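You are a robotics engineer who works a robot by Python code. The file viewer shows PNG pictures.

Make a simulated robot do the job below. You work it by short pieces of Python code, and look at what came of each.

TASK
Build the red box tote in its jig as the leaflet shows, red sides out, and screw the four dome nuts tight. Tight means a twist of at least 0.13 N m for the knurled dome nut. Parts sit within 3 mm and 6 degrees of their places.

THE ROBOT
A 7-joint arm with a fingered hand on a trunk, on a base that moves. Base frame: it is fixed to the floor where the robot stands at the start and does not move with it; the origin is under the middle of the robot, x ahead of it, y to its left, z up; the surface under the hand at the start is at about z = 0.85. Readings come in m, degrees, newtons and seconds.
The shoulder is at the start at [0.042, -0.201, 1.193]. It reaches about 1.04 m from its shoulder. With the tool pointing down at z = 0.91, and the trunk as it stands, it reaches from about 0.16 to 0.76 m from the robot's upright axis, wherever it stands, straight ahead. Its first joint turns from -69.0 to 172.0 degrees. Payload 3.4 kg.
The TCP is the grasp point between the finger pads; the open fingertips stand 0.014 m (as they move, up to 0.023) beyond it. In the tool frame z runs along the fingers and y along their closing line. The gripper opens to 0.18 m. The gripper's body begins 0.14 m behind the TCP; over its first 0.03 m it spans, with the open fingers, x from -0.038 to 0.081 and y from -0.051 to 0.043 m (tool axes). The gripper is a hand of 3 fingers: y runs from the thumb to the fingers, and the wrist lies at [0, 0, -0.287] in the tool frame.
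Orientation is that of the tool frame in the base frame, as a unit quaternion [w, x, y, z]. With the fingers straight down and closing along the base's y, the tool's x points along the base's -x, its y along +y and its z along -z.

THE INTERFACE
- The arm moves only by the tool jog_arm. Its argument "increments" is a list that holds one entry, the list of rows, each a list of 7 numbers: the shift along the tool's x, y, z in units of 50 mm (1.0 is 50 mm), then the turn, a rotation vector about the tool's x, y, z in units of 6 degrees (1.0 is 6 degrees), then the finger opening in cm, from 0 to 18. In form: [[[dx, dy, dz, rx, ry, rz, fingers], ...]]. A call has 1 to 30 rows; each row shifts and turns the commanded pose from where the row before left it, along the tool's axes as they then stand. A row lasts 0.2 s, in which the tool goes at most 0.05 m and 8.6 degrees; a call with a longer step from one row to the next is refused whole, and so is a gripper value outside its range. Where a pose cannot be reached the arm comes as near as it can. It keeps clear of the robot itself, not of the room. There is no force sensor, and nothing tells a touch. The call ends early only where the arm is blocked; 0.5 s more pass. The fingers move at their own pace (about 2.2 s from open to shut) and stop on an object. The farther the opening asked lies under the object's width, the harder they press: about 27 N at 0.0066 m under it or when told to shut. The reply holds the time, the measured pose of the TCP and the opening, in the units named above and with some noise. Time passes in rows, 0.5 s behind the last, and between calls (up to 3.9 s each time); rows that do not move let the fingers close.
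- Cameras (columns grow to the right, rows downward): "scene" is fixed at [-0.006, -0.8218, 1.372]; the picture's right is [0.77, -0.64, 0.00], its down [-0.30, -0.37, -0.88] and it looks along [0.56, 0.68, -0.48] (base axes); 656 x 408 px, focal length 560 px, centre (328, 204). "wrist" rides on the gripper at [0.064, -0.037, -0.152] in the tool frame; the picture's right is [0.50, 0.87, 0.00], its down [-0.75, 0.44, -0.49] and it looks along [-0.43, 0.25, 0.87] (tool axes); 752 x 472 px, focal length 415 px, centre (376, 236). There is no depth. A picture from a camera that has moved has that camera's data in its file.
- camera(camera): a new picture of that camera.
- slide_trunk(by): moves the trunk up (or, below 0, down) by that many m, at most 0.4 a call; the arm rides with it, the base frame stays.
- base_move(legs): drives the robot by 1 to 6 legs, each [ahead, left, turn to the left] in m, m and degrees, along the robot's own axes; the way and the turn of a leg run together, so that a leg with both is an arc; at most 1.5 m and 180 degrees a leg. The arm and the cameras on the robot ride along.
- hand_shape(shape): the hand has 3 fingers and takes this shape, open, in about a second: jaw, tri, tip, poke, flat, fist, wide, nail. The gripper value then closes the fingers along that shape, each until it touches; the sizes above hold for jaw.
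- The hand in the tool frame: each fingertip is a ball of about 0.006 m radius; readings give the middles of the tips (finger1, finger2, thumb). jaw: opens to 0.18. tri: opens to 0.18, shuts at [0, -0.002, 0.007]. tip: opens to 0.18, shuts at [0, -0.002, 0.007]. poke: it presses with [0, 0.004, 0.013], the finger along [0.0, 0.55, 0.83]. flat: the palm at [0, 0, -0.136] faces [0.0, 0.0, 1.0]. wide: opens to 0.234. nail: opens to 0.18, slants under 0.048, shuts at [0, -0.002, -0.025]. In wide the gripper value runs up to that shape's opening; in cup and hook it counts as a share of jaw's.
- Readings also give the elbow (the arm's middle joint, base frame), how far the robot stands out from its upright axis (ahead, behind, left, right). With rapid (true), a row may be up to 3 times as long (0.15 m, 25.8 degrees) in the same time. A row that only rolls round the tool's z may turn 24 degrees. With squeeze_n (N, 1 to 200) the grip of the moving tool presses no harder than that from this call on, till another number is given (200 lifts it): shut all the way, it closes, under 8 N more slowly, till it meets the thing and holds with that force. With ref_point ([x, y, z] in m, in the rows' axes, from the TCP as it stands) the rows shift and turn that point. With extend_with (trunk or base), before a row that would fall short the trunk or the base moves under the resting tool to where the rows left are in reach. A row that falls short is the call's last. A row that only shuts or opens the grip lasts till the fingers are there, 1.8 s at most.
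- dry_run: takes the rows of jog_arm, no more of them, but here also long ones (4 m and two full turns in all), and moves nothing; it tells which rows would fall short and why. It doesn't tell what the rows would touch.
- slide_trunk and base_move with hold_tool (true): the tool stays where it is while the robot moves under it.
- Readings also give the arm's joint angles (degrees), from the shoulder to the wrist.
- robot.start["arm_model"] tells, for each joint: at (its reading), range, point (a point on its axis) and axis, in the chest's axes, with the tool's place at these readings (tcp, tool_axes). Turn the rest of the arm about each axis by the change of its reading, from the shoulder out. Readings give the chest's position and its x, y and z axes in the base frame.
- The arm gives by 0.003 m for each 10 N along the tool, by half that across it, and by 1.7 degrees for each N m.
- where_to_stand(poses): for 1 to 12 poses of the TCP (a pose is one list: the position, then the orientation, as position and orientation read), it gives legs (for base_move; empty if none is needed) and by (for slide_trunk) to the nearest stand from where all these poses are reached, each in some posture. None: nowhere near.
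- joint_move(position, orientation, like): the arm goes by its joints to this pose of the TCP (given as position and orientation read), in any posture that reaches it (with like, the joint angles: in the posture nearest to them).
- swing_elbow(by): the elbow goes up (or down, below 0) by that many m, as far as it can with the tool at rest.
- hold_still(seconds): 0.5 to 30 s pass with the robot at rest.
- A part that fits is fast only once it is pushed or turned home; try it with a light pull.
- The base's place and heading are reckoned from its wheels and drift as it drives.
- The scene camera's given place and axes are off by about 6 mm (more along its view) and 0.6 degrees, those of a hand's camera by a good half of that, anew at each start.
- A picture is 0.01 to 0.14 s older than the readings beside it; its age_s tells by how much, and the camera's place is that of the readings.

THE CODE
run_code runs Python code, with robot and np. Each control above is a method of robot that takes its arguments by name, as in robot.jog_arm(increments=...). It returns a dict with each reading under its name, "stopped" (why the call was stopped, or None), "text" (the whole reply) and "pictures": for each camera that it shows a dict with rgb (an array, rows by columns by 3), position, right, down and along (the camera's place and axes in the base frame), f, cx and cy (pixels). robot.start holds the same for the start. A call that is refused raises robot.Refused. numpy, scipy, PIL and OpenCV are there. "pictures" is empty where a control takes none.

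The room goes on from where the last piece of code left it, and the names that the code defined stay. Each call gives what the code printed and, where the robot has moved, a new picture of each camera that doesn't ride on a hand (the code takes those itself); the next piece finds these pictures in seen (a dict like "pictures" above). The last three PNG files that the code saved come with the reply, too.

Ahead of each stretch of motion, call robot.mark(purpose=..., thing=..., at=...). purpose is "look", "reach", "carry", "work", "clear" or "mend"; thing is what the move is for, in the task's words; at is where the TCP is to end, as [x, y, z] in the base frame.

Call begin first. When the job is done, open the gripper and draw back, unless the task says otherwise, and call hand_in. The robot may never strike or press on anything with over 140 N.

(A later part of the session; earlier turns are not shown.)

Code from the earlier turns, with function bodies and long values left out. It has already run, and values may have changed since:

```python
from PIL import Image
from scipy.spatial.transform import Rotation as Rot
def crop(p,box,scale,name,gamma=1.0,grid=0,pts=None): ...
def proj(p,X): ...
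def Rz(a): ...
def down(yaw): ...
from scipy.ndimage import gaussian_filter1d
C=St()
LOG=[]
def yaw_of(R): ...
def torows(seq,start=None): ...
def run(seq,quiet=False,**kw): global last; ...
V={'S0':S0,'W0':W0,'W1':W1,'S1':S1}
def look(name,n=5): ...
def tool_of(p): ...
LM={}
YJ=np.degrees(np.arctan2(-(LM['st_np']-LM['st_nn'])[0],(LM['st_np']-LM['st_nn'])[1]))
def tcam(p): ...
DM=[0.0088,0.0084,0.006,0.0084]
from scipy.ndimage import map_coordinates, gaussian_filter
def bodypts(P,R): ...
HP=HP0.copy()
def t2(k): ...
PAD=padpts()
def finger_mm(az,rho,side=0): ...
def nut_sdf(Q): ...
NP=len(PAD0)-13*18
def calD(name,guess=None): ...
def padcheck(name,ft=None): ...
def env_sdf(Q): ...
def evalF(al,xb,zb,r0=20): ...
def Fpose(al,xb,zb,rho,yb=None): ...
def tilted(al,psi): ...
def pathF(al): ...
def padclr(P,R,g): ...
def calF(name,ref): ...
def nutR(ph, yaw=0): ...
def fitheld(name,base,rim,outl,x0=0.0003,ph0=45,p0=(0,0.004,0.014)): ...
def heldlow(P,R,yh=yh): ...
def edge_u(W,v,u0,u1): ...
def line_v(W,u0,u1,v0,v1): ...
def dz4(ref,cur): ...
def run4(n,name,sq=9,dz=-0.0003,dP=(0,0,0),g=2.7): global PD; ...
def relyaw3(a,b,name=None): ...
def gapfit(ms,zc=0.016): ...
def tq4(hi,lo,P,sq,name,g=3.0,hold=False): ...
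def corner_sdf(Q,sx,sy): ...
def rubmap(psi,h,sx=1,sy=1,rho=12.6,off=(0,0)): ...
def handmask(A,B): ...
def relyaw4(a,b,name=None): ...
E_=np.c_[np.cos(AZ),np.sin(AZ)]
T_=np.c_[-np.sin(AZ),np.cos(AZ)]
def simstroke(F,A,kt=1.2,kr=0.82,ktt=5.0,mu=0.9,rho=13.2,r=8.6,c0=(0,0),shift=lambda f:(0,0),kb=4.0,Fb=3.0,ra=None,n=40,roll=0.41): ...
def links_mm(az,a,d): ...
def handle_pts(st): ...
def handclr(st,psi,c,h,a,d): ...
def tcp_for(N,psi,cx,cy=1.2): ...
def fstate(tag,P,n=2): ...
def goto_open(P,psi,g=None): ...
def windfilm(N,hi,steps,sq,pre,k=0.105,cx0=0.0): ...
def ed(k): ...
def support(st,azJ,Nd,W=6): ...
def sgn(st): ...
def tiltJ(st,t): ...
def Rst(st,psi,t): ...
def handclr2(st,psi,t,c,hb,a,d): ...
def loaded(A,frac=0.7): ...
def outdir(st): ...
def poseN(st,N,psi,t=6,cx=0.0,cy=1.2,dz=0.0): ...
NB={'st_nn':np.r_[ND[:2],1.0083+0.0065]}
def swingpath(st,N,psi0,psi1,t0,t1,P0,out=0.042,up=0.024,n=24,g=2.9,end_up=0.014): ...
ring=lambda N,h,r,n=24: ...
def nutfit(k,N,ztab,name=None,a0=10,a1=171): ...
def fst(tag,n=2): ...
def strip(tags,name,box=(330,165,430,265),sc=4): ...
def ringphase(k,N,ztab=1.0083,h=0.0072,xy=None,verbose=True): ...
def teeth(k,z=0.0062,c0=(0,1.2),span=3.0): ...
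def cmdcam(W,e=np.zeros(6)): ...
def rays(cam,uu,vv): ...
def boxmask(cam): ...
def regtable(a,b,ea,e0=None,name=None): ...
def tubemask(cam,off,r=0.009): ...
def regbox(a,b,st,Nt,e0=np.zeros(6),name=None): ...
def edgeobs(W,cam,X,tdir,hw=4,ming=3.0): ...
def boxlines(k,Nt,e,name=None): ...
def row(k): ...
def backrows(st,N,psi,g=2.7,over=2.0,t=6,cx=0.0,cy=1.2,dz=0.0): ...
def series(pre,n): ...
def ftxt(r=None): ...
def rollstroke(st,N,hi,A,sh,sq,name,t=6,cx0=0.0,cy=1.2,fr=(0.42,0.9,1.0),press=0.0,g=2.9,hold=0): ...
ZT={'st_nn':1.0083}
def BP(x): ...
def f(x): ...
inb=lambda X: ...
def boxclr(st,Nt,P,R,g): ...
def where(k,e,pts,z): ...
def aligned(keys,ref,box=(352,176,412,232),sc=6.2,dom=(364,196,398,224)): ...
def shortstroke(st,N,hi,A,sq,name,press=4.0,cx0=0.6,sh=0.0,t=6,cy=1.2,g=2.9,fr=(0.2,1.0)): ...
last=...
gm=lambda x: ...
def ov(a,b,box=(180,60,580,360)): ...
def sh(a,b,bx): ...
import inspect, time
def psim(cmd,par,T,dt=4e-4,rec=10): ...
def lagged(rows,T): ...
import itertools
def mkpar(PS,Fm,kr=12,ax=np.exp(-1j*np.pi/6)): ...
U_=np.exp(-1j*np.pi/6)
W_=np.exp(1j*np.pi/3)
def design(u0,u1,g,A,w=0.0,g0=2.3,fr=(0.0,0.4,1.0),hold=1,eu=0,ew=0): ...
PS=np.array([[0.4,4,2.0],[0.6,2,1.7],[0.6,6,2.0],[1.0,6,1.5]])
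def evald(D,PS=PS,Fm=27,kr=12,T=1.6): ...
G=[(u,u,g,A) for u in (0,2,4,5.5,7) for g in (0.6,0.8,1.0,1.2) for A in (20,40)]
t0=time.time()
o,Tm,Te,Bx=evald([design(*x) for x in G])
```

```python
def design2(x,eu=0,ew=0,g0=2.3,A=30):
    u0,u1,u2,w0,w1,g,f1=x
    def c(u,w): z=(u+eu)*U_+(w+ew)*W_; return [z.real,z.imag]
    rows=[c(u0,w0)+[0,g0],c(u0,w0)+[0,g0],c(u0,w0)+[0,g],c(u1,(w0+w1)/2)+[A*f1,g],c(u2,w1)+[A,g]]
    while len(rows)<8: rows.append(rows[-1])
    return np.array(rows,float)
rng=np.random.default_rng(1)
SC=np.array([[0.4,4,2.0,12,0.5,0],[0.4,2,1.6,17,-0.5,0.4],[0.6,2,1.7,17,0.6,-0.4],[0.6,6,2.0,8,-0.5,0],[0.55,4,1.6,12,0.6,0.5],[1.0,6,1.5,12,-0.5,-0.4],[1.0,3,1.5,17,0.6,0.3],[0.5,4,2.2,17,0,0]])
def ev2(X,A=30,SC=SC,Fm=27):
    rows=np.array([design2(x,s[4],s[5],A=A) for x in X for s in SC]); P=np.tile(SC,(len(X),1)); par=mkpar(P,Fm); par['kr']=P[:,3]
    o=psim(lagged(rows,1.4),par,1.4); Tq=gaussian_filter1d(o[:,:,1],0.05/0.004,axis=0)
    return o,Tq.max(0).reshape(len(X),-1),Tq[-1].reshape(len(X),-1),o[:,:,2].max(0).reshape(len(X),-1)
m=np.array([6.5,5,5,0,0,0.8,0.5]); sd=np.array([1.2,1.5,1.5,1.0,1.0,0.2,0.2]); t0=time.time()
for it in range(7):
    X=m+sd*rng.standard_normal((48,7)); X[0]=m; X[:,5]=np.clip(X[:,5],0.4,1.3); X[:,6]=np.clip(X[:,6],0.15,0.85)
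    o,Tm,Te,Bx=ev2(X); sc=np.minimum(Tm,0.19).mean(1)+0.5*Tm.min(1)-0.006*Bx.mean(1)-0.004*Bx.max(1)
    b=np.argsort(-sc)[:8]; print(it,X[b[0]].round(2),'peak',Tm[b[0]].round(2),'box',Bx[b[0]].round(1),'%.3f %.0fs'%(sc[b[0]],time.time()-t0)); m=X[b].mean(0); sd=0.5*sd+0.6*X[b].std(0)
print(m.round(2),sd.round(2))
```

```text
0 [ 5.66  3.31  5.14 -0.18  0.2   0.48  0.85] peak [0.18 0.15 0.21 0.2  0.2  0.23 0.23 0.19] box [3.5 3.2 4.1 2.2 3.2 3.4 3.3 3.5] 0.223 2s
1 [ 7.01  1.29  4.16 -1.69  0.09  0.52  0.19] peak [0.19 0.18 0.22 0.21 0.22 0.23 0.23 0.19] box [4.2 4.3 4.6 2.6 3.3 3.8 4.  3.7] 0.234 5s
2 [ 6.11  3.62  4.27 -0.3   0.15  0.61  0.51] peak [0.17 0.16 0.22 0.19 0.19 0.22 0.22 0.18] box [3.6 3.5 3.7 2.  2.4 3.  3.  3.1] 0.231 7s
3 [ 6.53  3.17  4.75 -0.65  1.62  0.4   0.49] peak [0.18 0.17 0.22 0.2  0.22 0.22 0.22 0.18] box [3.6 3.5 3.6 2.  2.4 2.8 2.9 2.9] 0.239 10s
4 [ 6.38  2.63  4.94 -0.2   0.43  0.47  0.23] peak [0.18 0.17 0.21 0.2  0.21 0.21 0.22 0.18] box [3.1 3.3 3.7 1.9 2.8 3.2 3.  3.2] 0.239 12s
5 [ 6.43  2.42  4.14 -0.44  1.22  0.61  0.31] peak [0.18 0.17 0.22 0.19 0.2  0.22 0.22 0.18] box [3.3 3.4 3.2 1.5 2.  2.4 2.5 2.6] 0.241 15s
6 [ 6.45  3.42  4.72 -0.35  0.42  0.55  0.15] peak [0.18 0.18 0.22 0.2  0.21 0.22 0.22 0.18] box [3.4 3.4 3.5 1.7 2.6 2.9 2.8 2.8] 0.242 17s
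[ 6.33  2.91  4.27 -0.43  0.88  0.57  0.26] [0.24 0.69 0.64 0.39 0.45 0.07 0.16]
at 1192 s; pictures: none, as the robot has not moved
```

```python
print(PAD.shape,NP,PAD.min(0),PAD.max(0),DM)
def nutclr(st,psi,t,c,hb,a,d):
    R=tiltJ(st,t)@down(psi-YJ); P=np.array([0,0,hb])-R@np.r_[c,7]; o=[]
    for az,ai,di in zip((30,150,-90),a,d):
        F_=(P+finger_mm(az,ai,di)@R.T); r=np.hypot(F_[:,0],F_[:,1]); s=np.where(F_[:,2]<8,r-8.8,np.hypot(r,F_[:,2]-6)-8.8); o.append((s[:NP].min(),s[NP:].min()))
    return np.array(o).round(1).tolist()
for t in (0,6):
  for psi in (270,255,240,225,210,195):
    c=6.3*U_; c=[c.real,c.imag]; c2=4*U_; c2=[c2.real,c2.imag]
    print(t,psi,'open',*handclr2('st_nn',psi,t,c,6.5,[19,19,19],[0,0,0]),'| shut',*handclr2('st_nn',psi,t,c2,6.5,[13,9.5,13],[0,0,0]))
print(nutclr('st_nn',240,0,c,6.5,[19,19,19],[0,0,0]),nutclr('st_nn',240,0,c,6.5,[14.5,9.5,14.5],[0,0,0]),nutclr('st_nn',240,0,[0,0],6.5,[12.7]*3,[0,0,0]))
```

```text
(450, 3) 216 [ -6.     -11.3    -17.1339] [24.1183 11.3    10.4638] [0.0088, 0.0084, 0.006, 0.0084]
0 270 open bars [-0.9  9.9  8.8] handle 0.5 ball h [6.5 6.5 6.5] | shut bars [-0.9  3.5  5.7] handle 0.3 ball h [6.5 6.5 6.5]
0 255 open bars [ 2.5 14.5  9.7] handle 8.3 ball h [6.5 6.5 6.5] | shut bars [-0.2  6.4  6.2] handle 6.7 ball h [6.5 6.5 6.5]
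0 240 open bars [ 0.3 16.6  9. ] handle 15.3 ball h [6.5 6.5 6.5] | shut bars [0.1 7.3 5.1] handle 13.3 ball h [6.5 6.5 6.5]
0 225 open bars [-1.3 17.   6.8] handle 17.3 ball h [6.5 6.5 6.5] | shut bars [-1.3  7.7  2.9] handle 15.3 ball h [6.5 6.5 6.5]
0 210 open bars [-1.5 15.8  3.6] handle 10.8 ball h [6.5 6.5 6.5] | shut bars [-1.5  7.   0.6] handle 9.2 ball h [6.5 6.5 6.5]
0 195 open bars [-1.3 15.1  0.3] handle 3.2 ball h [6.5 6.5 6.5] | shut bars [-1.5  6.4 -0.9] handle 2.4 ball h [6.5 6.5 6.5]
6 270 open bars [ 1.1 10.2  7.7] handle 1.0 ball h [8.2 6.3 4.8] | shut bars [-0.4  3.8  4.7] handle 1.1 ball h [7.7 6.4 5.3]
6 255 open bars [ 4.  14.4  8.9] handle 8.5 ball h [8.2 5.6 5. ] | shut bars [1.  6.4 5.7] handle 7.2 ball h [7.7 6.  5.5]
6 240 open bars [ 2.8 16.2  8.7] handle 15.3 ball h [8.1 5.  5.3] | shut bars [1.8 7.1 4.8] handle 13.5 ball h [7.6 5.7 5.7]
6 225 open bars [ 1.1 16.3  6.7] handle 17.1 ball h [7.9 4.5 5.6] | shut bars [0.6 6.7 3. ] handle 15.4 ball h [7.5 5.4 5.9]
6 210 open bars [ 0.6 14.8  3.8] handle 11.3 ball h [7.5 4.1 6.1] | shut bars [0.3 5.8 1. ] handle 9.9 ball h [7.2 5.2 6.2]
6 195 open bars [ 0.  14.   0.3] handle 4.0 ball h [7.1 3.9 6.5] | shut bars [-0.2  5.3 -1.1] handle 3.4 ball h [7.  5.1 6.6]
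[[4.1, 2.0], [12.9, 10.5], [4.1, 2.0]] [[-0.2, -2.2], [3.5, 1.0], [-0.2, -2.2]] [[0.4, -2.1], [0.4, -2.1], [0.4, -2.1]]
at 1192 s; pictures: none, as the robot has not moved
```

```python
def lagged(rows,T,dl=None):
    tt=np.arange(0,T+0.01,0.004); m=rows.shape[1]; dl=np.zeros(len(rows)) if dl is None else dl
    X=np.stack([np.stack([np.interp(tt-(l if j==3 else 0),0.2*np.arange(m),r[:,j]) for j in range(4)],-1) for r,l in zip(rows,dl)])
    s=6.5+5*X[...,3]
    for i in range(1,len(tt)): s[:,i]=s[:,i-1]+np.clip(s[:,i]-s[:,i-1],-41*0.004,41*0.004)
    X=gaussian_filter1d(X,0.07/0.004,axis=1,mode='nearest'); s=gaussian_filter1d(s,0.05/0.004,axis=1,mode='nearest'); al=np.radians(X[...,2]); h=-(X[...,0]+1j*X[...,1])*np.exp(1j*al)
    def cmd(t):
        x=t/0.004; i=int(x); f=x-i; return h[:,i]*(1-f)+h[:,i+1]*f, al[:,i]*(1-f)+al[:,i+1]*f, s[:,i]*(1-f)+s[:,i+1]*f
    return cmd
def design3(x,eu=0,ew=0,g0=2.4,A=30):
    u0,u1,u2,u3,w0,w1,g,f0,f1=x
    def c(u,w): z=(u+eu)*U_+(w+ew)*W_; return [z.real,z.imag]
    rows=[c(u0,w0)+[0,g0],c(u0,w0)+[0,g0],c(u1,w0)+[A*f0,g],c(u2,(w0+w1)/2)+[A*f1,g],c(u3,w1)+[A,g]]
    while len(rows)<8: rows.append(rows[-1])
    return np.array(rows,float)
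SC=np.array([[0.4,4,2.0,12,0.5,0,0],[0.4,2,1.6,17,-0.5,0.4,-.08],[0.6,2,1.7,17,0.6,-0.4,.06],[0.6,6,2.0,8,-0.5,0,-.1],[0.55,4,1.6,12,0.6,0.5,-.06],[1.0,6,1.5,12,-0.5,-0.4,.06],[1.0,3,1.5,17,0.6,0.3,-.1],[0.5,4,2.2,17,0,0,.08]])
def ev3(X,A=30,SC=SC,Fm=27):
    rows=np.array([design3(x,s[4],s[5],A=A) for x in X for s in SC]); P=np.tile(SC,(len(X),1)); par=mkpar(P,Fm,ax=np.exp(-1j*np.radians(5))); par['kr']=P[:,3]
    o=psim(lagged(rows,1.4,P[:,6]),par,1.4); Tq=gaussian_filter1d(o[:,:,1],0.05/0.004,axis=0)
    return o,Tq.max(0).reshape(len(X),-1),Tq[-1].reshape(len(X),-1),o[:,:,2].max(0).reshape(len(X),-1)
m=np.array([6.3,5.5,4,4.3,-0.3,0.6,0.6,0.05,0.35]); sd=np.array([1,1,1.2,1.2,.7,.8,.15,.06,.15]); t0=time.time()
for it in range(9):
    X=m+sd*rng.standard_normal((48,9)); X[0]=m; X[:,6]=np.clip(X[:,6],0.55,1.3); X[:,7]=np.clip(X[:,7],0,0.3); X[:,8]=np.clip(X[:,8],0.2,0.85); X[:,0]=np.minimum(X[:,0],7)
    o,Tm,Te,Bx=ev3(X); sc=np.minimum(Tm,0.19).mean(1)+0.5*Tm.min(1)-0.008*Bx.mean(1)-0.004*Bx.max(1)
    b=np.argsort(-sc)[:8]; print(it,X[b[0]].round(2),'peak',Tm[b[0]].round(2),'end',Te[b[0]].round(2),'box',Bx[b[0]].round(1),'%.3f'%sc[b[0]]); m=X[b].mean(0); sd=0.5*sd+0.6*X[b].std(0)
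print(m.round(2),sd.round(2),time.time()-t0)
o,Tm,Te,Bx=ev3([m]); print(Tm.round(2),Te.round(2),Bx.round(1))
for j in range(len(SC)): print(SC[j][:4],o[-1,j,3:].round(1))
print(o[50::15,4].round(2))
```

```text
0 [ 7.    5.65  2.26  5.6  -0.25  1.18  0.57  0.    0.24] peak [0.18 0.18 0.2  0.19 0.21 0.22 0.22 0.18] end [0.09 0.11 0.12 0.09 0.12 0.11 0.14 0.09] box [3.3 3.5 3.7 2.4 3.2 2.7 2.8 3.1] 0.236
1 [ 7.    5.47  3.07  2.87 -0.29  0.87  0.55  0.09  0.2 ] peak [0.18 0.18 0.2  0.19 0.2  0.22 0.22 0.19] end [0.1  0.1  0.13 0.1  0.13 0.11 0.15 0.1 ] box [3.2 3.4 2.9 1.8 2.1 2.8 3.7 2.3] 0.238
2 [ 7.    5.66  1.73  4.36 -0.29  0.64  0.58  0.07  0.31] peak [0.18 0.18 0.21 0.19 0.21 0.22 0.22 0.18] end [0.1  0.11 0.12 0.1  0.12 0.11 0.15 0.09] box [3.  3.5 3.2 1.7 2.3 2.5 3.1 2.4] 0.239
3 [7.   5.96 0.93 5.17 0.36 1.54 0.55 0.   0.2 ] peak [0.18 0.18 0.21 0.2  0.2  0.23 0.23 0.19] end [0.09 0.11 0.12 0.09 0.12 0.11 0.14 0.09] box [2.7 3.4 3.1 1.8 2.6 2.2 2.6 2.5] 0.243
4 [6.88 6.09 1.22 3.71 0.1  1.46 0.55 0.03 0.25] peak [0.18 0.18 0.2  0.19 0.21 0.23 0.23 0.19] end [0.1  0.11 0.12 0.09 0.12 0.12 0.15 0.09] box [2.6 3.5 2.3 1.5 1.7 2.4 2.9 1.5] 0.244
5 [7.   6.15 0.96 4.1  0.12 1.45 0.57 0.02 0.2 ] peak [0.18 0.18 0.2  0.2  0.21 0.23 0.23 0.19] end [0.1  0.11 0.12 0.09 0.12 0.12 0.15 0.09] box [2.4 3.5 2.4 1.4 1.7 2.3 2.9 1.8] 0.247
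6 [7.   5.45 0.62 3.83 0.21 2.01 0.56 0.01 0.2 ] peak [0.18 0.18 0.21 0.19 0.2  0.22 0.23 0.19] end [0.09 0.1  0.12 0.09 0.11 0.1  0.15 0.09] box [2.4 3.2 1.8 1.3 1.4 1.9 2.8 1.4] 0.247
7 [7.   6.14 1.3  4.1  0.11 1.93 0.55 0.03 0.22] peak [0.18 0.18 0.21 0.19 0.21 0.23 0.23 0.19] end [0.1  0.11 0.12 0.09 0.12 0.12 0.15 0.09] box [2.4 3.5 2.2 1.4 1.6 2.  2.6 1.4] 0.248
8 [7.   5.88 0.97 4.03 0.01 1.9  0.57 0.01 0.21] peak [0.18 0.18 0.21 0.19 0.21 0.23 0.23 0.19] end [0.09 0.11 0.12 0.09 0.12 0.11 0.15 0.09] box [2.5 3.4 2.  1.4 1.6 2.  2.7 1.4] 0.248
[6.99 5.9  1.29 3.97 0.06 1.85 0.56 0.01 0.21] [0.03 0.29 0.43 0.24 0.13 0.17 0.01 0.01 0.02] 23.3527410030365
[[0.18 0.18 0.21 0.19 0.21 0.23 0.23 0.19]] [[0.09 0.11 0.12 0.09 0.12 0.11 0.15 0.09]] [[2.6 3.4 2.1 1.4 1.6 2.  2.6 1.5]]
[ 0.4  4.   2.  12. ] [15.2 10.  11.1  1.9 -0.3 26.4  8.7 24.5]
[ 0.4  2.   1.6 17. ] [16.   9.8 10.6  0.8 -1.7 26.6  9.1 26.2]
[ 0.6  2.   1.7 17. ] [16.2  9.6 10.4  1.1  0.  26.5  4.9 23.5]
[0.6 6.  2.  8. ] [14.3 10.5 11.9  1.8 -0.3 26.1  9.6 22.5]
[ 0.55  4.    1.6  12.  ] [15.3  9.8 10.9  2.6  0.3 25.8  6.3 22.6]
[ 1.   6.   1.5 12. ] [15.8  9.8 10.8  0.9  0.5 25.9  6.2 22. ]
[ 1.   3.   1.5 17. ] [18.   9.3 10.1 -0.2 -0.  25.6  0.  25.9]
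[ 0.5  4.   2.2 17. ] [16.   9.8 10.5  0.7 -0.  26.6  9.  24.2]
[[ 0.2   0.    0.04 16.87 16.86 16.86 -0.    0.    0.28  0.    0.  ]
 [ 0.26  0.01  0.44 14.94 14.83 14.86  0.02  0.    3.19  0.    0.95]
 [ 0.32  0.17  0.67 14.24 12.54 13.5   1.12  0.   25.21  0.   24.94]
 [ 0.38  0.2   1.17 14.62 10.65 12.29  2.27  0.   27.71  0.   28.14]
 [ 0.44  0.21  1.54 15.14  9.66 11.29  3.12 -0.   27.39  0.03 27.9 ]
 [ 0.5   0.2   1.59 15.46  9.38 10.88  3.42 -0.03 25.64  0.29 26.31]
 [ 0.56  0.17  1.46 15.39  9.35 10.75  3.86 -0.09 23.53  0.72 23.67]
 [ 0.62  0.19  1.   15.1   9.5  10.77  3.97 -0.28 24.68  3.51 24.34]
 [ 0.68  0.2   0.57 15.17  9.62 10.89  3.32 -0.71 26.31  3.86 25.68]
 [ 0.74  0.19  0.57 15.41  9.59 10.93  2.57 -0.86 27.48  2.81 25.56]
 [ 0.8   0.17  0.78 15.68  9.5  10.89  2.02 -0.67 27.53  1.78 24.65]
 [ 0.86  0.16  0.9  15.85  9.43 10.83  1.78 -0.45 26.99  1.21 23.92]
 [ 0.92  0.14  0.95 15.9   9.42 10.8   1.77 -0.34 26.27  1.55 23.5 ]
 [ 0.98  0.14  1.01 15.86  9.47 10.8   1.87 -0.26 25.93  2.28 23.15]
 [ 1.04  0.13  1.08 15.78  9.52 10.81  1.99 -0.17 25.84  2.97 22.97]
 [ 1.1   0.13  1.14 15.7   9.58 10.83  2.1  -0.09 25.82  3.61 22.86]
 [ 1.16  0.12  1.2  15.62  9.63 10.85  2.2  -0.02 25.81  4.22 22.78]
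 [ 1.22  0.12  1.26 15.54  9.68 10.86  2.31  0.06 25.81  4.79 22.71]
 [ 1.28  0.12  1.31 15.47  9.72 10.88  2.41  0.13 25.81  5.33 22.66]
 [ 1.34  0.12  1.37 15.39  9.77 10.9   2.51  0.19 25.8   5.84 22.63]]
at 1192 s; pictures: none, as the robot has not moved
```

```python
st='st_nn'; N=NB[st]
for k in ('z0','L0','Lr','K1','I0','Ir'):
    xy=nutfit(k,N,ZT[st],name='nf.png' if k=='z0' else None); print('   cmd tool',(V[k]['cmd'][1].T@(N-V[k]['cmd'][0])*1000).round(2),'psi %.0f'%(yaw_of(V[k]['cmd'][1])%360))
for k in ('L1','L2','K1g','Ig0'):
    ft=np.array(V[k]['reply']['fingertips'])*1000; A=np.c_[2*ft[:,:2],np.ones(3)]; s=np.linalg.solve(A,(ft[:,:2]**2).sum(1)); print(k,'circle',s[:2].round(1),'R %.1f'%np.sqrt(s[2]+s[0]**2+s[1]**2),'cmd',(V[k]['cmd'][1].T@(N-V[k]['cmd'][0])*1000).round(2),V[k]['reply']['finger_gap'])
```

```text
z0 xy [ 0.4143 -0.1231] shift mm [-0.17 -0.77] tool [0.85 1.02 7.64] dr 0.60 n 33 mad 0.26
   cmd tool [1.58 0.61 7.  ] psi 225
L0 xy [ 0.4143 -0.1221] shift mm [-0.23  0.17] tool [1.47 0.32 7.69] dr 1.34 n 32 mad 1.12
   cmd tool [1.58 0.61 7.  ] psi 225
Lr xy [ 0.4143 -0.1231] shift mm [-0.17 -0.77] tool [0.85 1.02 7.64] dr 0.60 n 33 mad 0.26
   cmd tool [1.58 0.61 7.  ] psi 225
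K1 xy [ 0.4145 -0.1223] shift mm [-0.01  0.04] tool [1.31 1.31 7.37] dr 0.99 n 33 mad 0.38
   cmd tool [1.34 1.38 6.67] psi 249
I0 xy [ 0.4146 -0.1213] shift mm [0.07 1.01] tool [-0.18  0.63  8.96] dr 1.08 n 33 mad 0.30
   cmd tool [-1.1   0.88  8.2 ] psi 254
Ir xy [ 0.4148 -0.1222] shift mm [0.34 0.09] tool [-0.13  1.5   8.93] dr 0.57 n 33 mad 0.22
   cmd tool [-0.37  1.37  8.2 ] psi 218
Traceback (most recent call last):
  File "code469", line 5, in <module>
    ft=np.array(V[k]['reply']['fingertips'])*1000; A=np.c_[2*ft[:,:2],np.ones(3)]; s=np.linalg.solve(A,(ft[:,:2]**2).sum(1)); print(k,'circle',s[:2].round(1),'R %.1f'%np.sqrt(s[2]+s[0]**2+s[1]**2),'cmd',(V[k]['cmd'][1].T@(N-V[k]['cmd'][0])*1000).round(2),V[k]['reply']['finger_gap'])
                ~~~~~~~~~~~~~^^^^^^^^^^^^^^
KeyError: 'fingertips'
at 1192 s; pictures: nf.png
```

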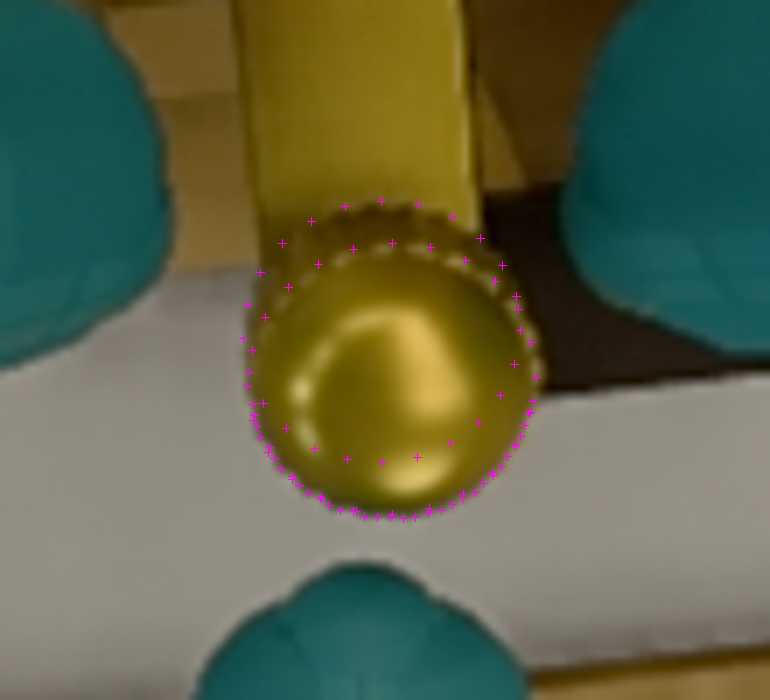

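```python
for i in (404,412,419,421):
    P,R,g,r=LOG[i]; ft=np.array(r['fingertips'])*1000; A=np.c_[2*ft[:,:2],np.ones(3)]; s=np.linalg.solve(A,(ft[:,:2]**2).sum(1)); X=P+R@np.r_[s[:2],7]/1000
    print(i,'circle',s[:2].round(1),'R %.1f'%np.sqrt(s[2]+s[0]**2+s[1]**2),'world',(X*1000).round(1),'gap',r['finger_gap'])
def poseU(st,N,psi,u,w=0.0,t=6,dz=0.0):
    z=u*U_+w*W_; return poseN(st,N,psi,t,z.real,z.imag,dz)
def pinchrows(st,N,hi,A=30,g=0.56,t=6,dz=0.0,us=(5.6,2.3,3.6),ws=(0.0,0.8,1.6),fr=(0.0,0.22,1.0)):
    return [poseU(st,N,hi-A*f,u,w,t,dz)+(g,) for u,w,f in zip(us,ws,fr)]
N=np.array([0.4144,-0.1227,1.0083+0.0062])
seq=[poseU(st,N,225+30*f+o,0.3+6.5*min(1,f*1.2),1.2*(1-f))+(2.9-0.4*f,) for f,o in((0.3,0),(0.75,0),(1,1.5),(1,0))]
for P,R,g in seq: print(P,round(yaw_of(R)%360),boxclr(st,np.r_[N[:2],ZT[st]],P,R,g))
s2=seq+pinchrows(st,N,255)
print(np.array(torows(s2)).round(2))
print(robot.dry_run(increments=[torows(s2)])['text'])
```

```text
404 circle [-0.4  2.2] R 12.9 world [ 415.  -121.4 1014.8] gap 0.014
412 circle [-1.3  1.6] R 11.3 world [ 413.9 -123.1 1016.6] gap 0.013
419 circle [0.6 3.2] R 11.8 world [ 415.7 -124.1 1011.2] gap 0.0153
421 circle [0.2 1. ] R 12.4 world [ 413.8 -123.5 1015.4] gap 0.0137
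[ 0.4127 -0.1256  1.0212] 234 [ 3.2  3.6 14.3]
[ 0.4143 -0.1292  1.0211] 247 [ 4.3  2.1 11.7]
[ 0.4157 -0.1296  1.0212] 256 [3.6 1.8 8.1]
[ 0.4156 -0.1297  1.0212] 255 [4.  1.8 8.9]
[[-0.03  0.04  0.02  0.   -0.   -1.5   2.78]
 [-0.04  0.07  0.   -0.    0.   -2.25  2.6 ]
 [ 0.    0.03  0.    0.   -0.   -1.5   2.5 ]
 [-0.   -0.   -0.    0.    0.    0.25  2.5 ]
 [ 0.02 -0.01  0.    0.    0.    0.    0.56]
 [ 0.05 -0.05  0.   -0.    0.    1.1   0.56]
 [-0.03 -0.03 -0.   -0.    0.    3.9   0.56]]
every row is in reach
fingertips at the last pose, as now bent (base frame): [[0.433, -0.12, 1.015], [0.408, -0.145, 1.01], [0.4, -0.111, 1.012]]
at 1192 s; pictures: scene
```

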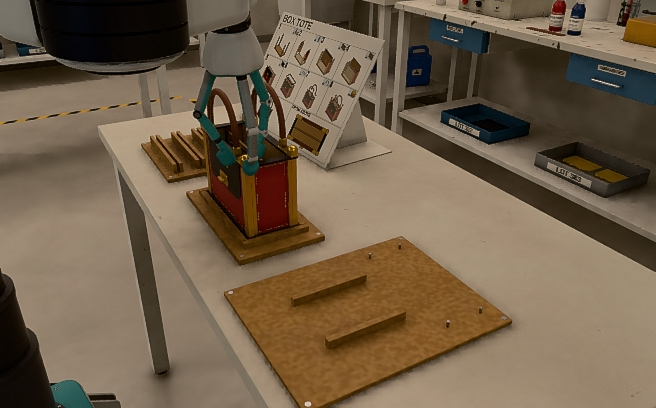

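```python
seq=[(P,R,2.9 if i<1 else 2.5) for i,(P,R,g) in enumerate(seq)]
robot.mark(purpose='reach',thing='dome nut',at=[float(x) for x in seq[-1][0]])
run(seq,quiet=True,rapid=True); look('M0',5); print(ftxt())
xy=nutfit('M0',N,ZT[st],name='nf.png'); q=C.R.T@(np.r_[xy,N[2]]-C.P)*1000; z=(q[0]+1j*q[1])/U_; print('u,w',round(z.real,2),round(z.imag,2))
b=teeth('M0',z=0.007+N[2]-ZT[st]-0.0074,c0=(q[0],q[1]),span=2.4)
crop(V['M0'],(280,110,480,270),5,'w.png',gamma=0.7);
```

```text
t1193.3 a [18.3 19.2 18.8] d [0.5 0.1 1. ] z [7.  7.1 7.2] gap 24.5
M0 xy [ 0.4149 -0.1235] shift mm [ 0.5  -0.81] tool [ 5.26 -2.69  6.7 ] dr 1.00 n 33 mad 0.31
u,w 5.89 0.27
M0 psi 255 c [ 4.33 -2.11] world phase 4.9 score 25.63 amp 6.63 vis 1.00 | alt [12.95  3.58 -1.51  9.47]
at 1193 s; pictures: scene, nf.png, w.png
```

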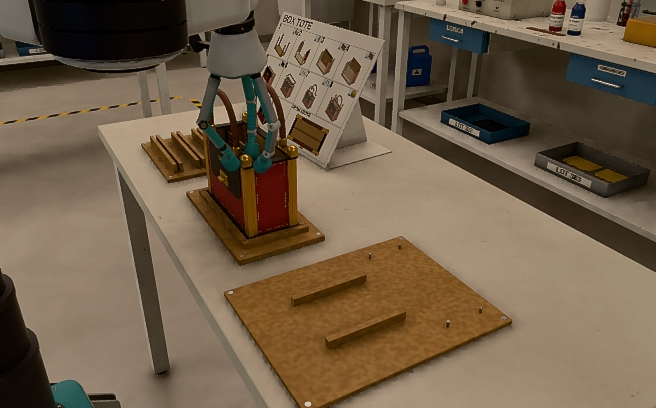

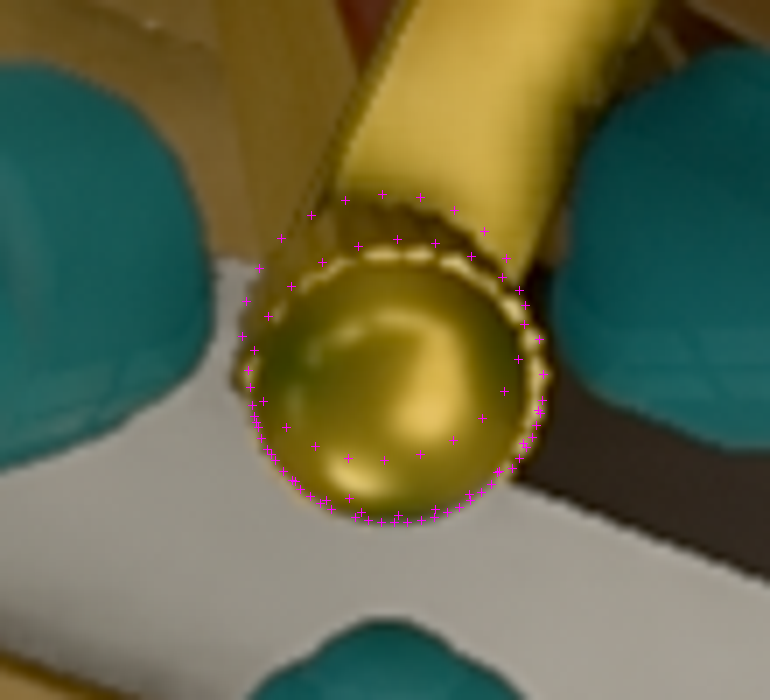

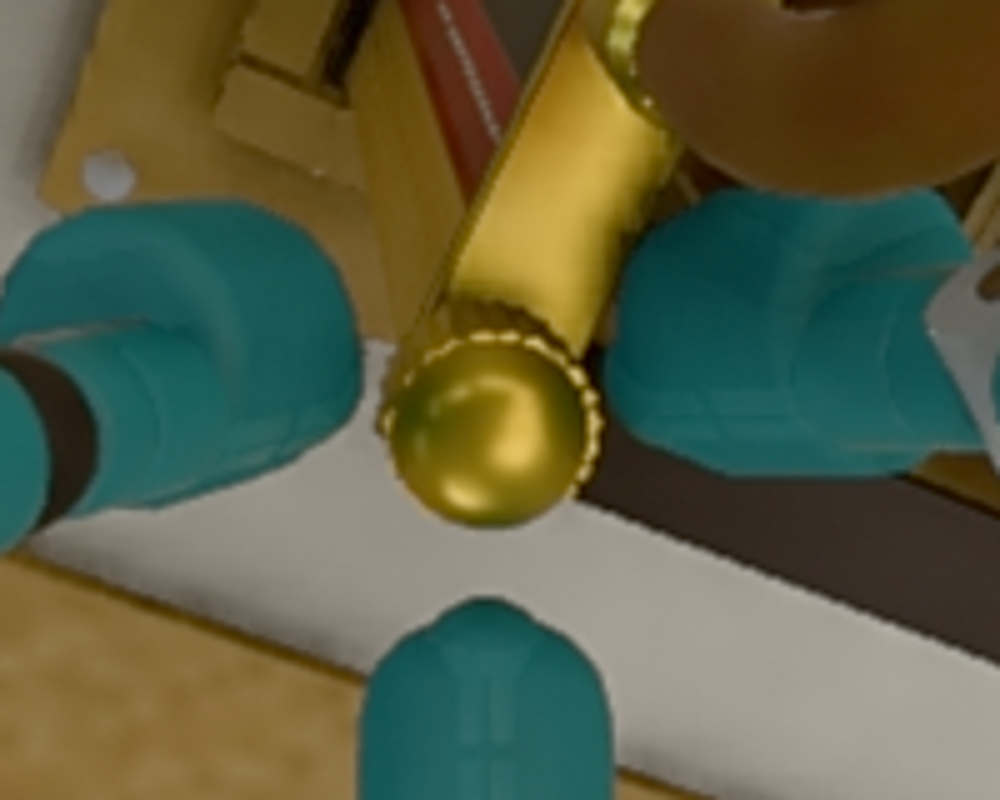

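```python
N=np.r_[xy,N[2]]; NB[st]=N.copy()
s2=pinchrows(st,N,255,us=(6.0,2.5,3.6),fr=(0.03,0.24,1.0))
robot.mark(purpose='work',thing='dome nut',at=[float(x) for x in s2[-1][0]])
run(s2,quiet=True,rapid=True,squeeze_n=200); look('Mg',2); print(ftxt(),'err',((tool_of(V['Mg'])[0]-C.P)*1000).round(1))
run([(C.P,C.R,2.7)],quiet=True); look('Mr',5); print(ftxt())
relyaw4('Mg','Mr')
xy=nutfit('Mr',N,ZT[st]); q=C.R.T@(np.r_[xy,N[2]]-C.P)*1000
b=teeth('Mr',z=0.007+N[2]-ZT[st]-0.0074,c0=(q[0]-1,q[1]+.5),span=2.4)
Image.fromarray(np.hstack([crop(V[k],(300,130,460,270),4,'tmp.png',gamma=0.7) for k in('M0','Mg','Mr')])).save('w.png')
```

```text
t1194.4 a [14.9  8.3 11.8] d [-1.8 -3.8  0. ] z [7.7 4.8 6.5] gap 16.5 err [ 0.6  0.6 -4.6]
t1196.0 a [20.2 19.2 19.6] d [-0.2 -0.4 -0.2] z [6.9 6.4 7.1] gap 27.5
Mg Mr 7000 590 dP [0.62 0.67 0.42] drot [-0.054 -0.022 -0.533] mad 0.45 -> raw 0.31, corrected 0.34 Nm
Mr xy [ 0.4138 -0.1237] shift mm [-1.14 -0.15] tool [ 3.04 -1.1   6.59] dr 0.58 n 33 mad 0.35
Mr psi 225 c [ 2.46 -0.01] world phase 7.1 score 12.40 amp 5.88 vis 1.00 | alt [ 5.68  2.01  0.89 12.75]
at 1196 s; pictures: scene, tmp.png, w.png
```

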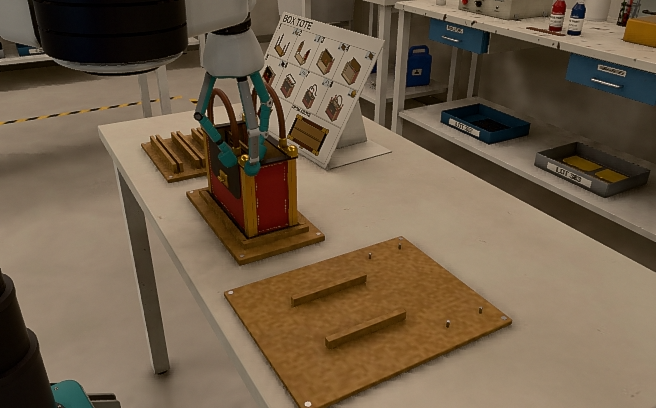

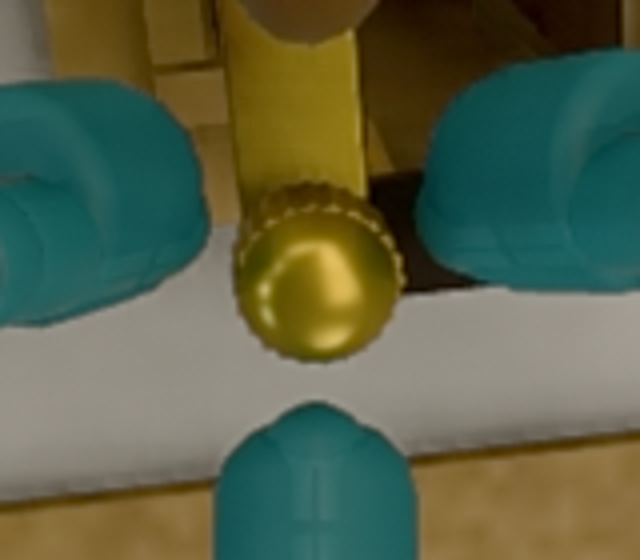

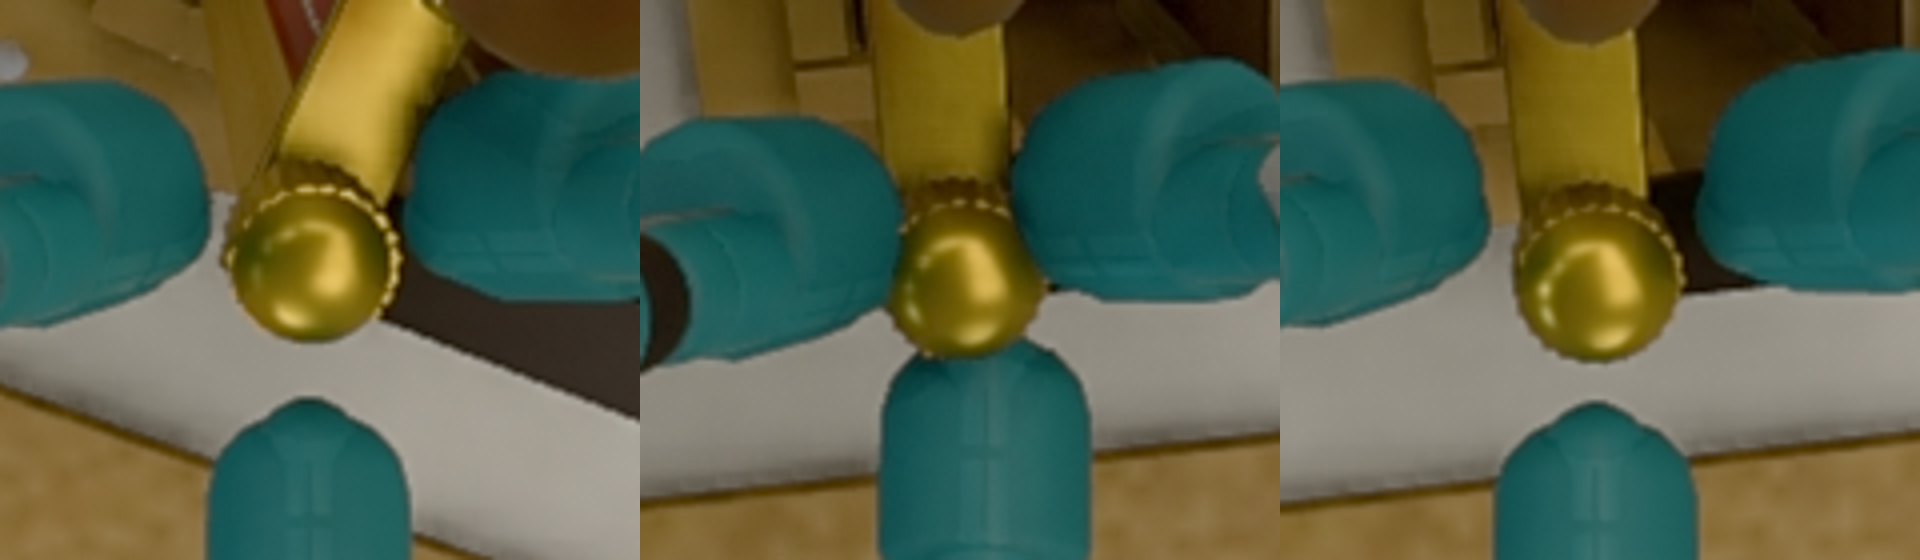

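```python
for k,c0 in (('z0',(0,1.5)),('Lr',(0,1.5)),('Ir',(-1,2)),('Mr',(2.2,-0.4))):
    teeth(k,z=0.007+(0.0072 if k in('z0','Lr') else 0.0082 if k=='Ir' else 0.0062)-0.0074,c0=c0,span=2.1)
def unwrap_ring(k,c,z,name=None):
    W=V[k]; tc=tcam(W); R=W['cmd'][1]; tb=np.radians(np.arange(0,360,0.5)); ringv=np.c_[np.cos(tb),np.sin(tb),0*tb]@R; rows=[]
    for r in np.arange(0.0074,0.0100,0.00005):
        U=proj(tc,np.array([c[0],c[1],z*1000])/1000+r*ringv); rows.append(np.stack([map_coordinates(W['rgb'][...,j],[U[:,1]-.5,U[:,0]-.5],order=3) for j in range(3)],-1))
    return np.array(rows)
im=np.vstack([unwrap_ring('z0',teeth('z0',z=0.0068,c0=(0,1.5),span=2.1)[1:3],0.0068),unwrap_ring('Mr',b[1:3],0.0058)])
Image.fromarray((255*np.clip(im/200,0,1)**0.7).astype(np.uint8)).resize((1440,416),Image.BICUBIC).save('w.png')
print(V['Mg']['reply'],V['Mg']['read'])
```

```text
z0 psi 225 c [0.15 2.25] world phase 7.8 score 11.89 amp 5.64 vis 1.00 | alt [5.29 0.3  1.35 1.25]
Lr psi 225 c [0.15 2.25] world phase 7.8 score 11.80 amp 5.58 vis 1.00 | alt [5.26 0.3  1.35 1.25]
Ir psi 218 c [-0.7  2.6] world phase 8.1 score 10.22 amp 4.11 vis 1.00 | alt [ 4.87 -1.15  3.5  14.64]
Mr psi 225 c [2.5  0.05] world phase 7.2 score 12.44 amp 6.31 vis 1.00 | alt [ 5.7   1.9   0.8  12.59]
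z0 psi 225 c [0.15 2.25] world phase 7.8 score 11.89 amp 5.64 vis 1.00 | alt [5.29 0.3  1.35 1.25]
{'stopped': None, 'taken': ''} {'stopped': None, 'clock': 1194.4, 'position': [0.4131, -0.127, 1.0186], 'orientation': [-0.01, 0.921, 0.385, 0.053], 'finger_gap': 0.0165, 'shape': 'jaw', 'fingertips': [[0.0138, 0.0059, 0.0077], [-0.0053, 0.0074, 0.0048], [0.0, -0.0118, 0.0065]], 'joint angles': [89.3, 79.4, -90.1, 121.2, -92.1, 83.2, -93.7], 'elbow': [0.1442, -0.3973, 1.3159], "joints allow a turn about the tool's z of": [260.0, -70.0], 'trunk travel left (down, up)': [-0.423, 0.12], 'robot x, y, heading': [0.0182, 0.1757, -0.1], 'stands out': [0.461, 0.271, 0.264, 0.654], 'chest position': [0.0243, 0.1699, 1.3174], 'chest axes': [[0.9999, -0.0028, -0.0109], [0.0028, 1.0, 0.0058], [0.0109, -0.0058, 0.9999]]}
at 1196 s; pictures: w.png
```

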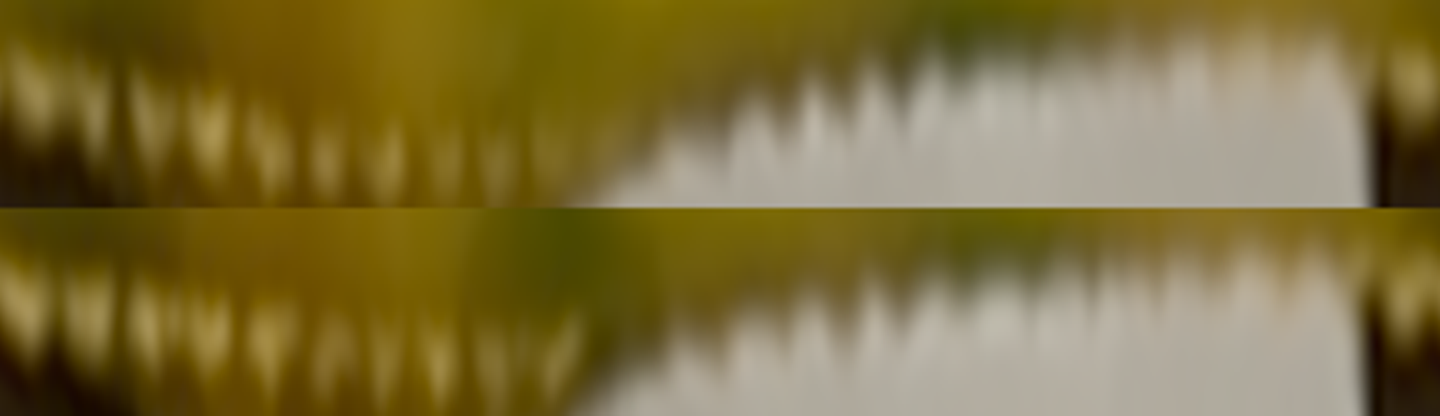

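```python
c=6.3*U_; c=[c.real,c.imag]; c2=3.6*U_+1.2*W_; c2=[c2.real,c2.imag]
for psi in (250,242,235,228,220,212,205,198):
    print(psi,'open',*handclr2('st_pn',psi,6,c,6.2,[20,20,20],[0,0,0]),'| shut',*handclr2('st_pn',psi,6,c2,6.2,[14.9,8.5,11.8],[-2,-4,0]))
Nn=np.r_[xy,N[2]]; print(Nn, Nn+LM['st_pn']-LM['st_nn'])
Np=Nn+LM['st_pn']-LM['st_nn']; W=V['Mr']; tc=tcam(W); P,R=W['cmd']; Nt=np.r_[Np[:2],ZT['st_nn']]
Uu=proj(tc,(np.vstack([ring(Nt,0.0,0.0088),ring(Nt,0.0084,0.0088)])-P)@R); cc=Uu.mean(0).astype(int); crop(W,(cc[0]-55,cc[1]-50,cc[0]+55,cc[1]+50),7,'nf.png',gamma=0.7,pts=Uu);
```

```text
250 open bars [ 4.  15.6  0.3] handle 11.1 ball h [5.8 3.7 7.3] | shut bars [-0.2  4.6 -0.1] handle 6.8 ball h [6.3 4.9 6.9]
242 open bars [ 5.9 16.3  0.6] handle 14.4 ball h [5.5 3.9 7.5] | shut bars [1.2 5.3 0.2] handle 10.0 ball h [6.1 5.  7.1]
235 open bars [ 7.2 17.   0.9] handle 17.1 ball h [5.3 4.1 7.7] | shut bars [2.5 5.6 0.3] handle 12.4 ball h [5.9 5.  7.2]
228 open bars [ 8.3 17.3  1.6] handle 18.5 ball h [5.1 4.3 7.8] | shut bars [3.6 6.  0.6] handle 14.5 ball h [5.8 5.1 7.2]
220 open bars [ 9.3 16.9  2.7] handle 15.4 ball h [4.9 4.6 7.9] | shut bars [4.7 6.  1.4] handle 13.8 ball h [5.6 5.2 7.3]
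212 open bars [ 9.7 16.3  4.6] handle 11.8 ball h [4.8 4.9 8. ] | shut bars [5.6 5.6 2.2] handle 10.5 ball h [5.5 5.4 7.4]
205 open bars [ 9.5 15.1  4.4] handle 8.4 ball h [4.6 5.3 8. ] | shut bars [6.2 5.5 1. ] handle 7.6 ball h [5.3 5.5 7.4]
198 open bars [ 9.  13.2  2.6] handle 4.7 ball h [4.5 5.6 8.1] | shut bars [5.7 5.1 0.5] handle 4.5 ball h [5.2 5.6 7.4]
[ 0.4138 -0.1237  1.0145] [ 0.4947 -0.1381  1.0145]
at 1196 s; pictures: nf.png
```

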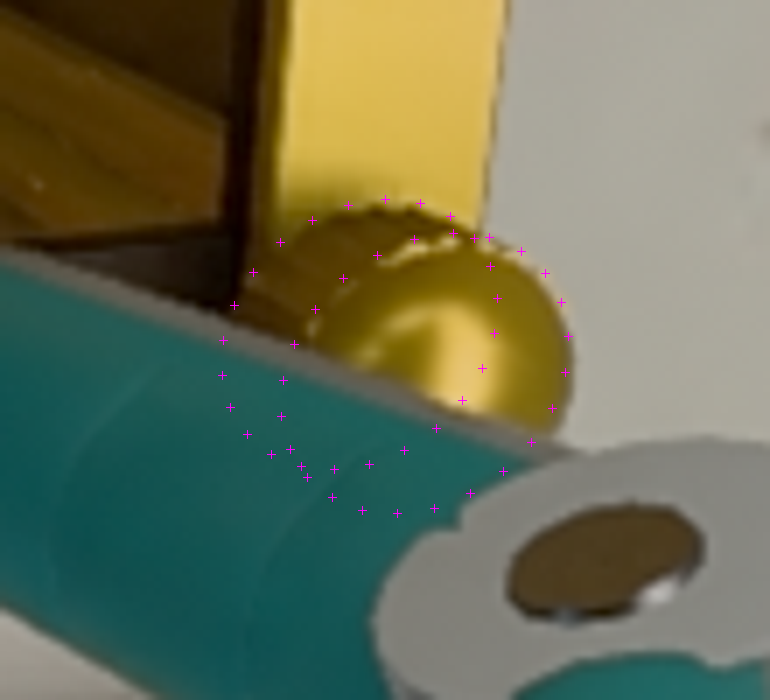

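```python
OFFC=np.array([0.4141,-0.1236])-LM['st_nn'][:2]
def ntab(st): return np.r_[NB[st][:2] if st in NB else LM[st][:2]+OFFC,ZT.get(st,1.0083)]
NB['st_nn']=Nn.copy(); NB['st_pn']=np.array([0.4953,-0.1384,1.0083+0.0065]); ZT['st_pn']=1.0083
def fullclr(P,R,g):
    sts=sorted(('st_nn','st_np','st_pn','st_pp'),key=lambda s:np.linalg.norm(ntab(s)[:2]-P[:2]))
    o=np.min([boxclr(s,ntab(s),P,R,g) for s in sts],axis=0); B=bodypts(P,R); hb=np.sqrt(((B[:,None]-(HP+[0,0,0.0043])[None])**2).sum(2).min())*1000-5.3
    return np.r_[o,round(hb)]
def bez(ctrl,s):
    Q=np.array(ctrl,float)
    while len(Q)>1: Q=Q[:-1]*(1-s)+Q[1:]*s
    return Q[0]
def arc(ctrl,R0,R1,gs,n,r0=0.1,r1=0.9):
    rvv=Rot.from_matrix(R0.T@R1).as_rotvec(); seq=[]
    for k in range(1,n+1):
        s=k/n; e=0.35*s+0.65*(0.5-0.5*np.cos(np.pi*s)); x=np.clip((s-r0)/(r1-r0),0,1); er=0.5*x+0.5*(0.5-0.5*np.cos(np.pi*x))
        seq.append((bez(ctrl,e),R0@Rot.from_rotvec(rvv*er).as_matrix(),gs))
    return seq
Pe,Re=poseU('st_pn',NB['st_pn'],236,6.3); oy=Rz(YJ)@np.array([0,-1.,0]); up=np.array([0,0,1.])
ctrl=[C.P,C.P+oy*0.034+up*0.034,Pe+oy*0.034+up*0.034,Pe]
ctrl=[C.P,C.P+oy*0.022+up*0.02,C.P+oy*0.042+up*0.03,Pe+oy*0.042+up*0.03,Pe+oy*0.020+up*0.018,Pe]
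for P,R,g in arc(ctrl,C.R,Re,2.7,24): print(P.round(3),round(yaw_of(R)%360),fullclr(P,R,g))
seq=arc(ctrl,C.R,Re,2.7,10); print(np.abs(np.array(torows(seq))).max(0)); print(robot.dry_run(increments=[torows(seq+pinchrows('st_pn',NB['st_pn'],236))])['text'])
```

```text
[ 0.412 -0.129  1.023] 225 [ 2.7  3.2 16.3 69. ]
[ 0.411 -0.131  1.025] 225 [ 4.8  3.1 18.2 71. ]
[ 0.411 -0.134  1.027] 225 [ 7.2  3.4 20.7 74. ]
[ 0.411 -0.138  1.03 ] 226 [ 9.9  4.1 23.6 77. ]
[ 0.411 -0.142  1.033] 226 [12.6  5.8 26.6 80. ]
[ 0.412 -0.146  1.036] 226 [15.3  7.1 29.8 84. ]
[ 0.415 -0.15   1.039] 227 [17.2  7.6 33.1 87. ]
[ 0.419 -0.155  1.041] 228 [17.9  8.3 35.6 90. ]
[ 0.424 -0.159  1.043] 228 [19.7  9.5 37.4 93. ]
[ 0.431 -0.163  1.045] 229 [22.2 11.6 39.2 96. ]
[ 0.439 -0.166  1.046] 230 [24.1 15.  41.2 99. ]
[ 0.448 -0.168  1.046] 231 [ 26.1  19.   42.8 102. ]
[ 0.457 -0.17   1.045] 231 [ 23.8  15.   40.9 101. ]
[ 0.465 -0.17   1.044] 232 [22.  11.5 39.3 99. ]
[ 0.473 -0.169  1.043] 233 [19.5  9.4 37.9 97. ]
[ 0.479 -0.167  1.041] 233 [17.4  8.2 36.3 93. ]
[ 0.485 -0.165  1.038] 234 [16.4  7.2 34.2 89. ]
[ 0.488 -0.162  1.035] 235 [14.9  6.4 31.1 85. ]
[ 0.491 -0.158  1.033] 235 [12.   5.7 28.  81. ]
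[ 0.493 -0.155  1.03 ] 236 [ 9.4  4.1 25.1 78. ]
[ 0.494 -0.152  1.027] 236 [ 6.9  2.8 22.4 75. ]
[ 0.495 -0.149  1.025] 236 [ 4.6  2.3 20.  72. ]
[ 0.495 -0.147  1.023] 236 [ 2.6  2.4 18.1 70. ]
[ 0.495 -0.145  1.021] 236 [ 1.1  2.9 16.7 68. ]
[0.2491 0.388  0.142  0.195  0.1099 0.2812 2.7   ]
every row is in reach
fingertips at the last pose, as now bent (base frame): [[0.514, -0.141, 1.012], [0.484, -0.156, 1.013], [0.485, -0.123, 1.016]]
at 1196 s; pictures: scene
```

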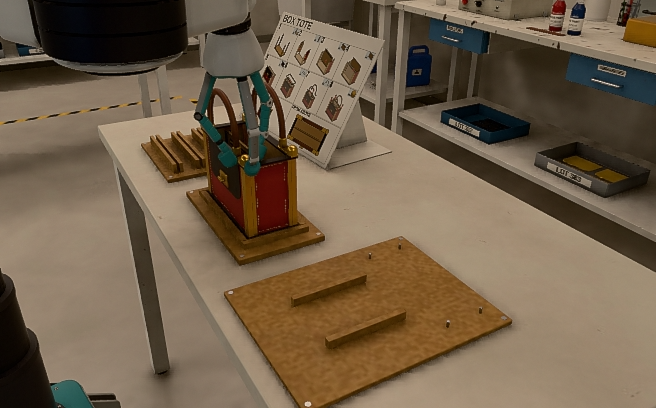

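```python
st='st_pn'; N=NB[st].copy()
seq=arc(ctrl,C.R,Re,2.7,11)
robot.mark(purpose='reach',thing='dome nut',at=[float(x) for x in Pe])
run(seq,quiet=True); look('P0',5); print(ftxt(),last['position'],C.P.round(4))
def locate(k,st,name='nf.png'):
    N=NB[st]; xy=nutfit(k,N,ZT[st],name=name); P,R=V[k]['cmd']; q=R.T@(np.r_[xy,N[2]]-P)*1000; z=(q[0]+1j*q[1])/U_; print('u,w',round(z.real,2),round(z.imag,2))
    teeth(k,z=0.007+N[2]-ZT[st]-0.0074,c0=(q[0]-0.8,q[1]+.6),span=2.1); return xy
xy=locate('P0',st)
crop(V['P0'],(280,110,480,270),5,'w.png',gamma=0.7);
```

```text
t1198.7 a [20.2 19.2 19.5] d [-0.2 -0.4  0. ] z [6.9 6.4 6.9] gap 28.4 [0.4967, -0.1456, 1.0203] [ 0.4953 -0.1453  1.0212]
P0 xy [ 0.4951 -0.1369] shift mm [-0.17  1.49] tool [ 6.59 -4.12  7.14] dr 0.63 n 33 mad 0.60
u,w 7.76 -0.27
P0 psi 236 c [ 5.34 -4.12] world phase 14.4 score 10.40 amp 4.39 vis 1.00 | alt [ 4.83  4.44 -3.82  8.61]
at 1199 s; pictures: scene, nf.png, w.png
```

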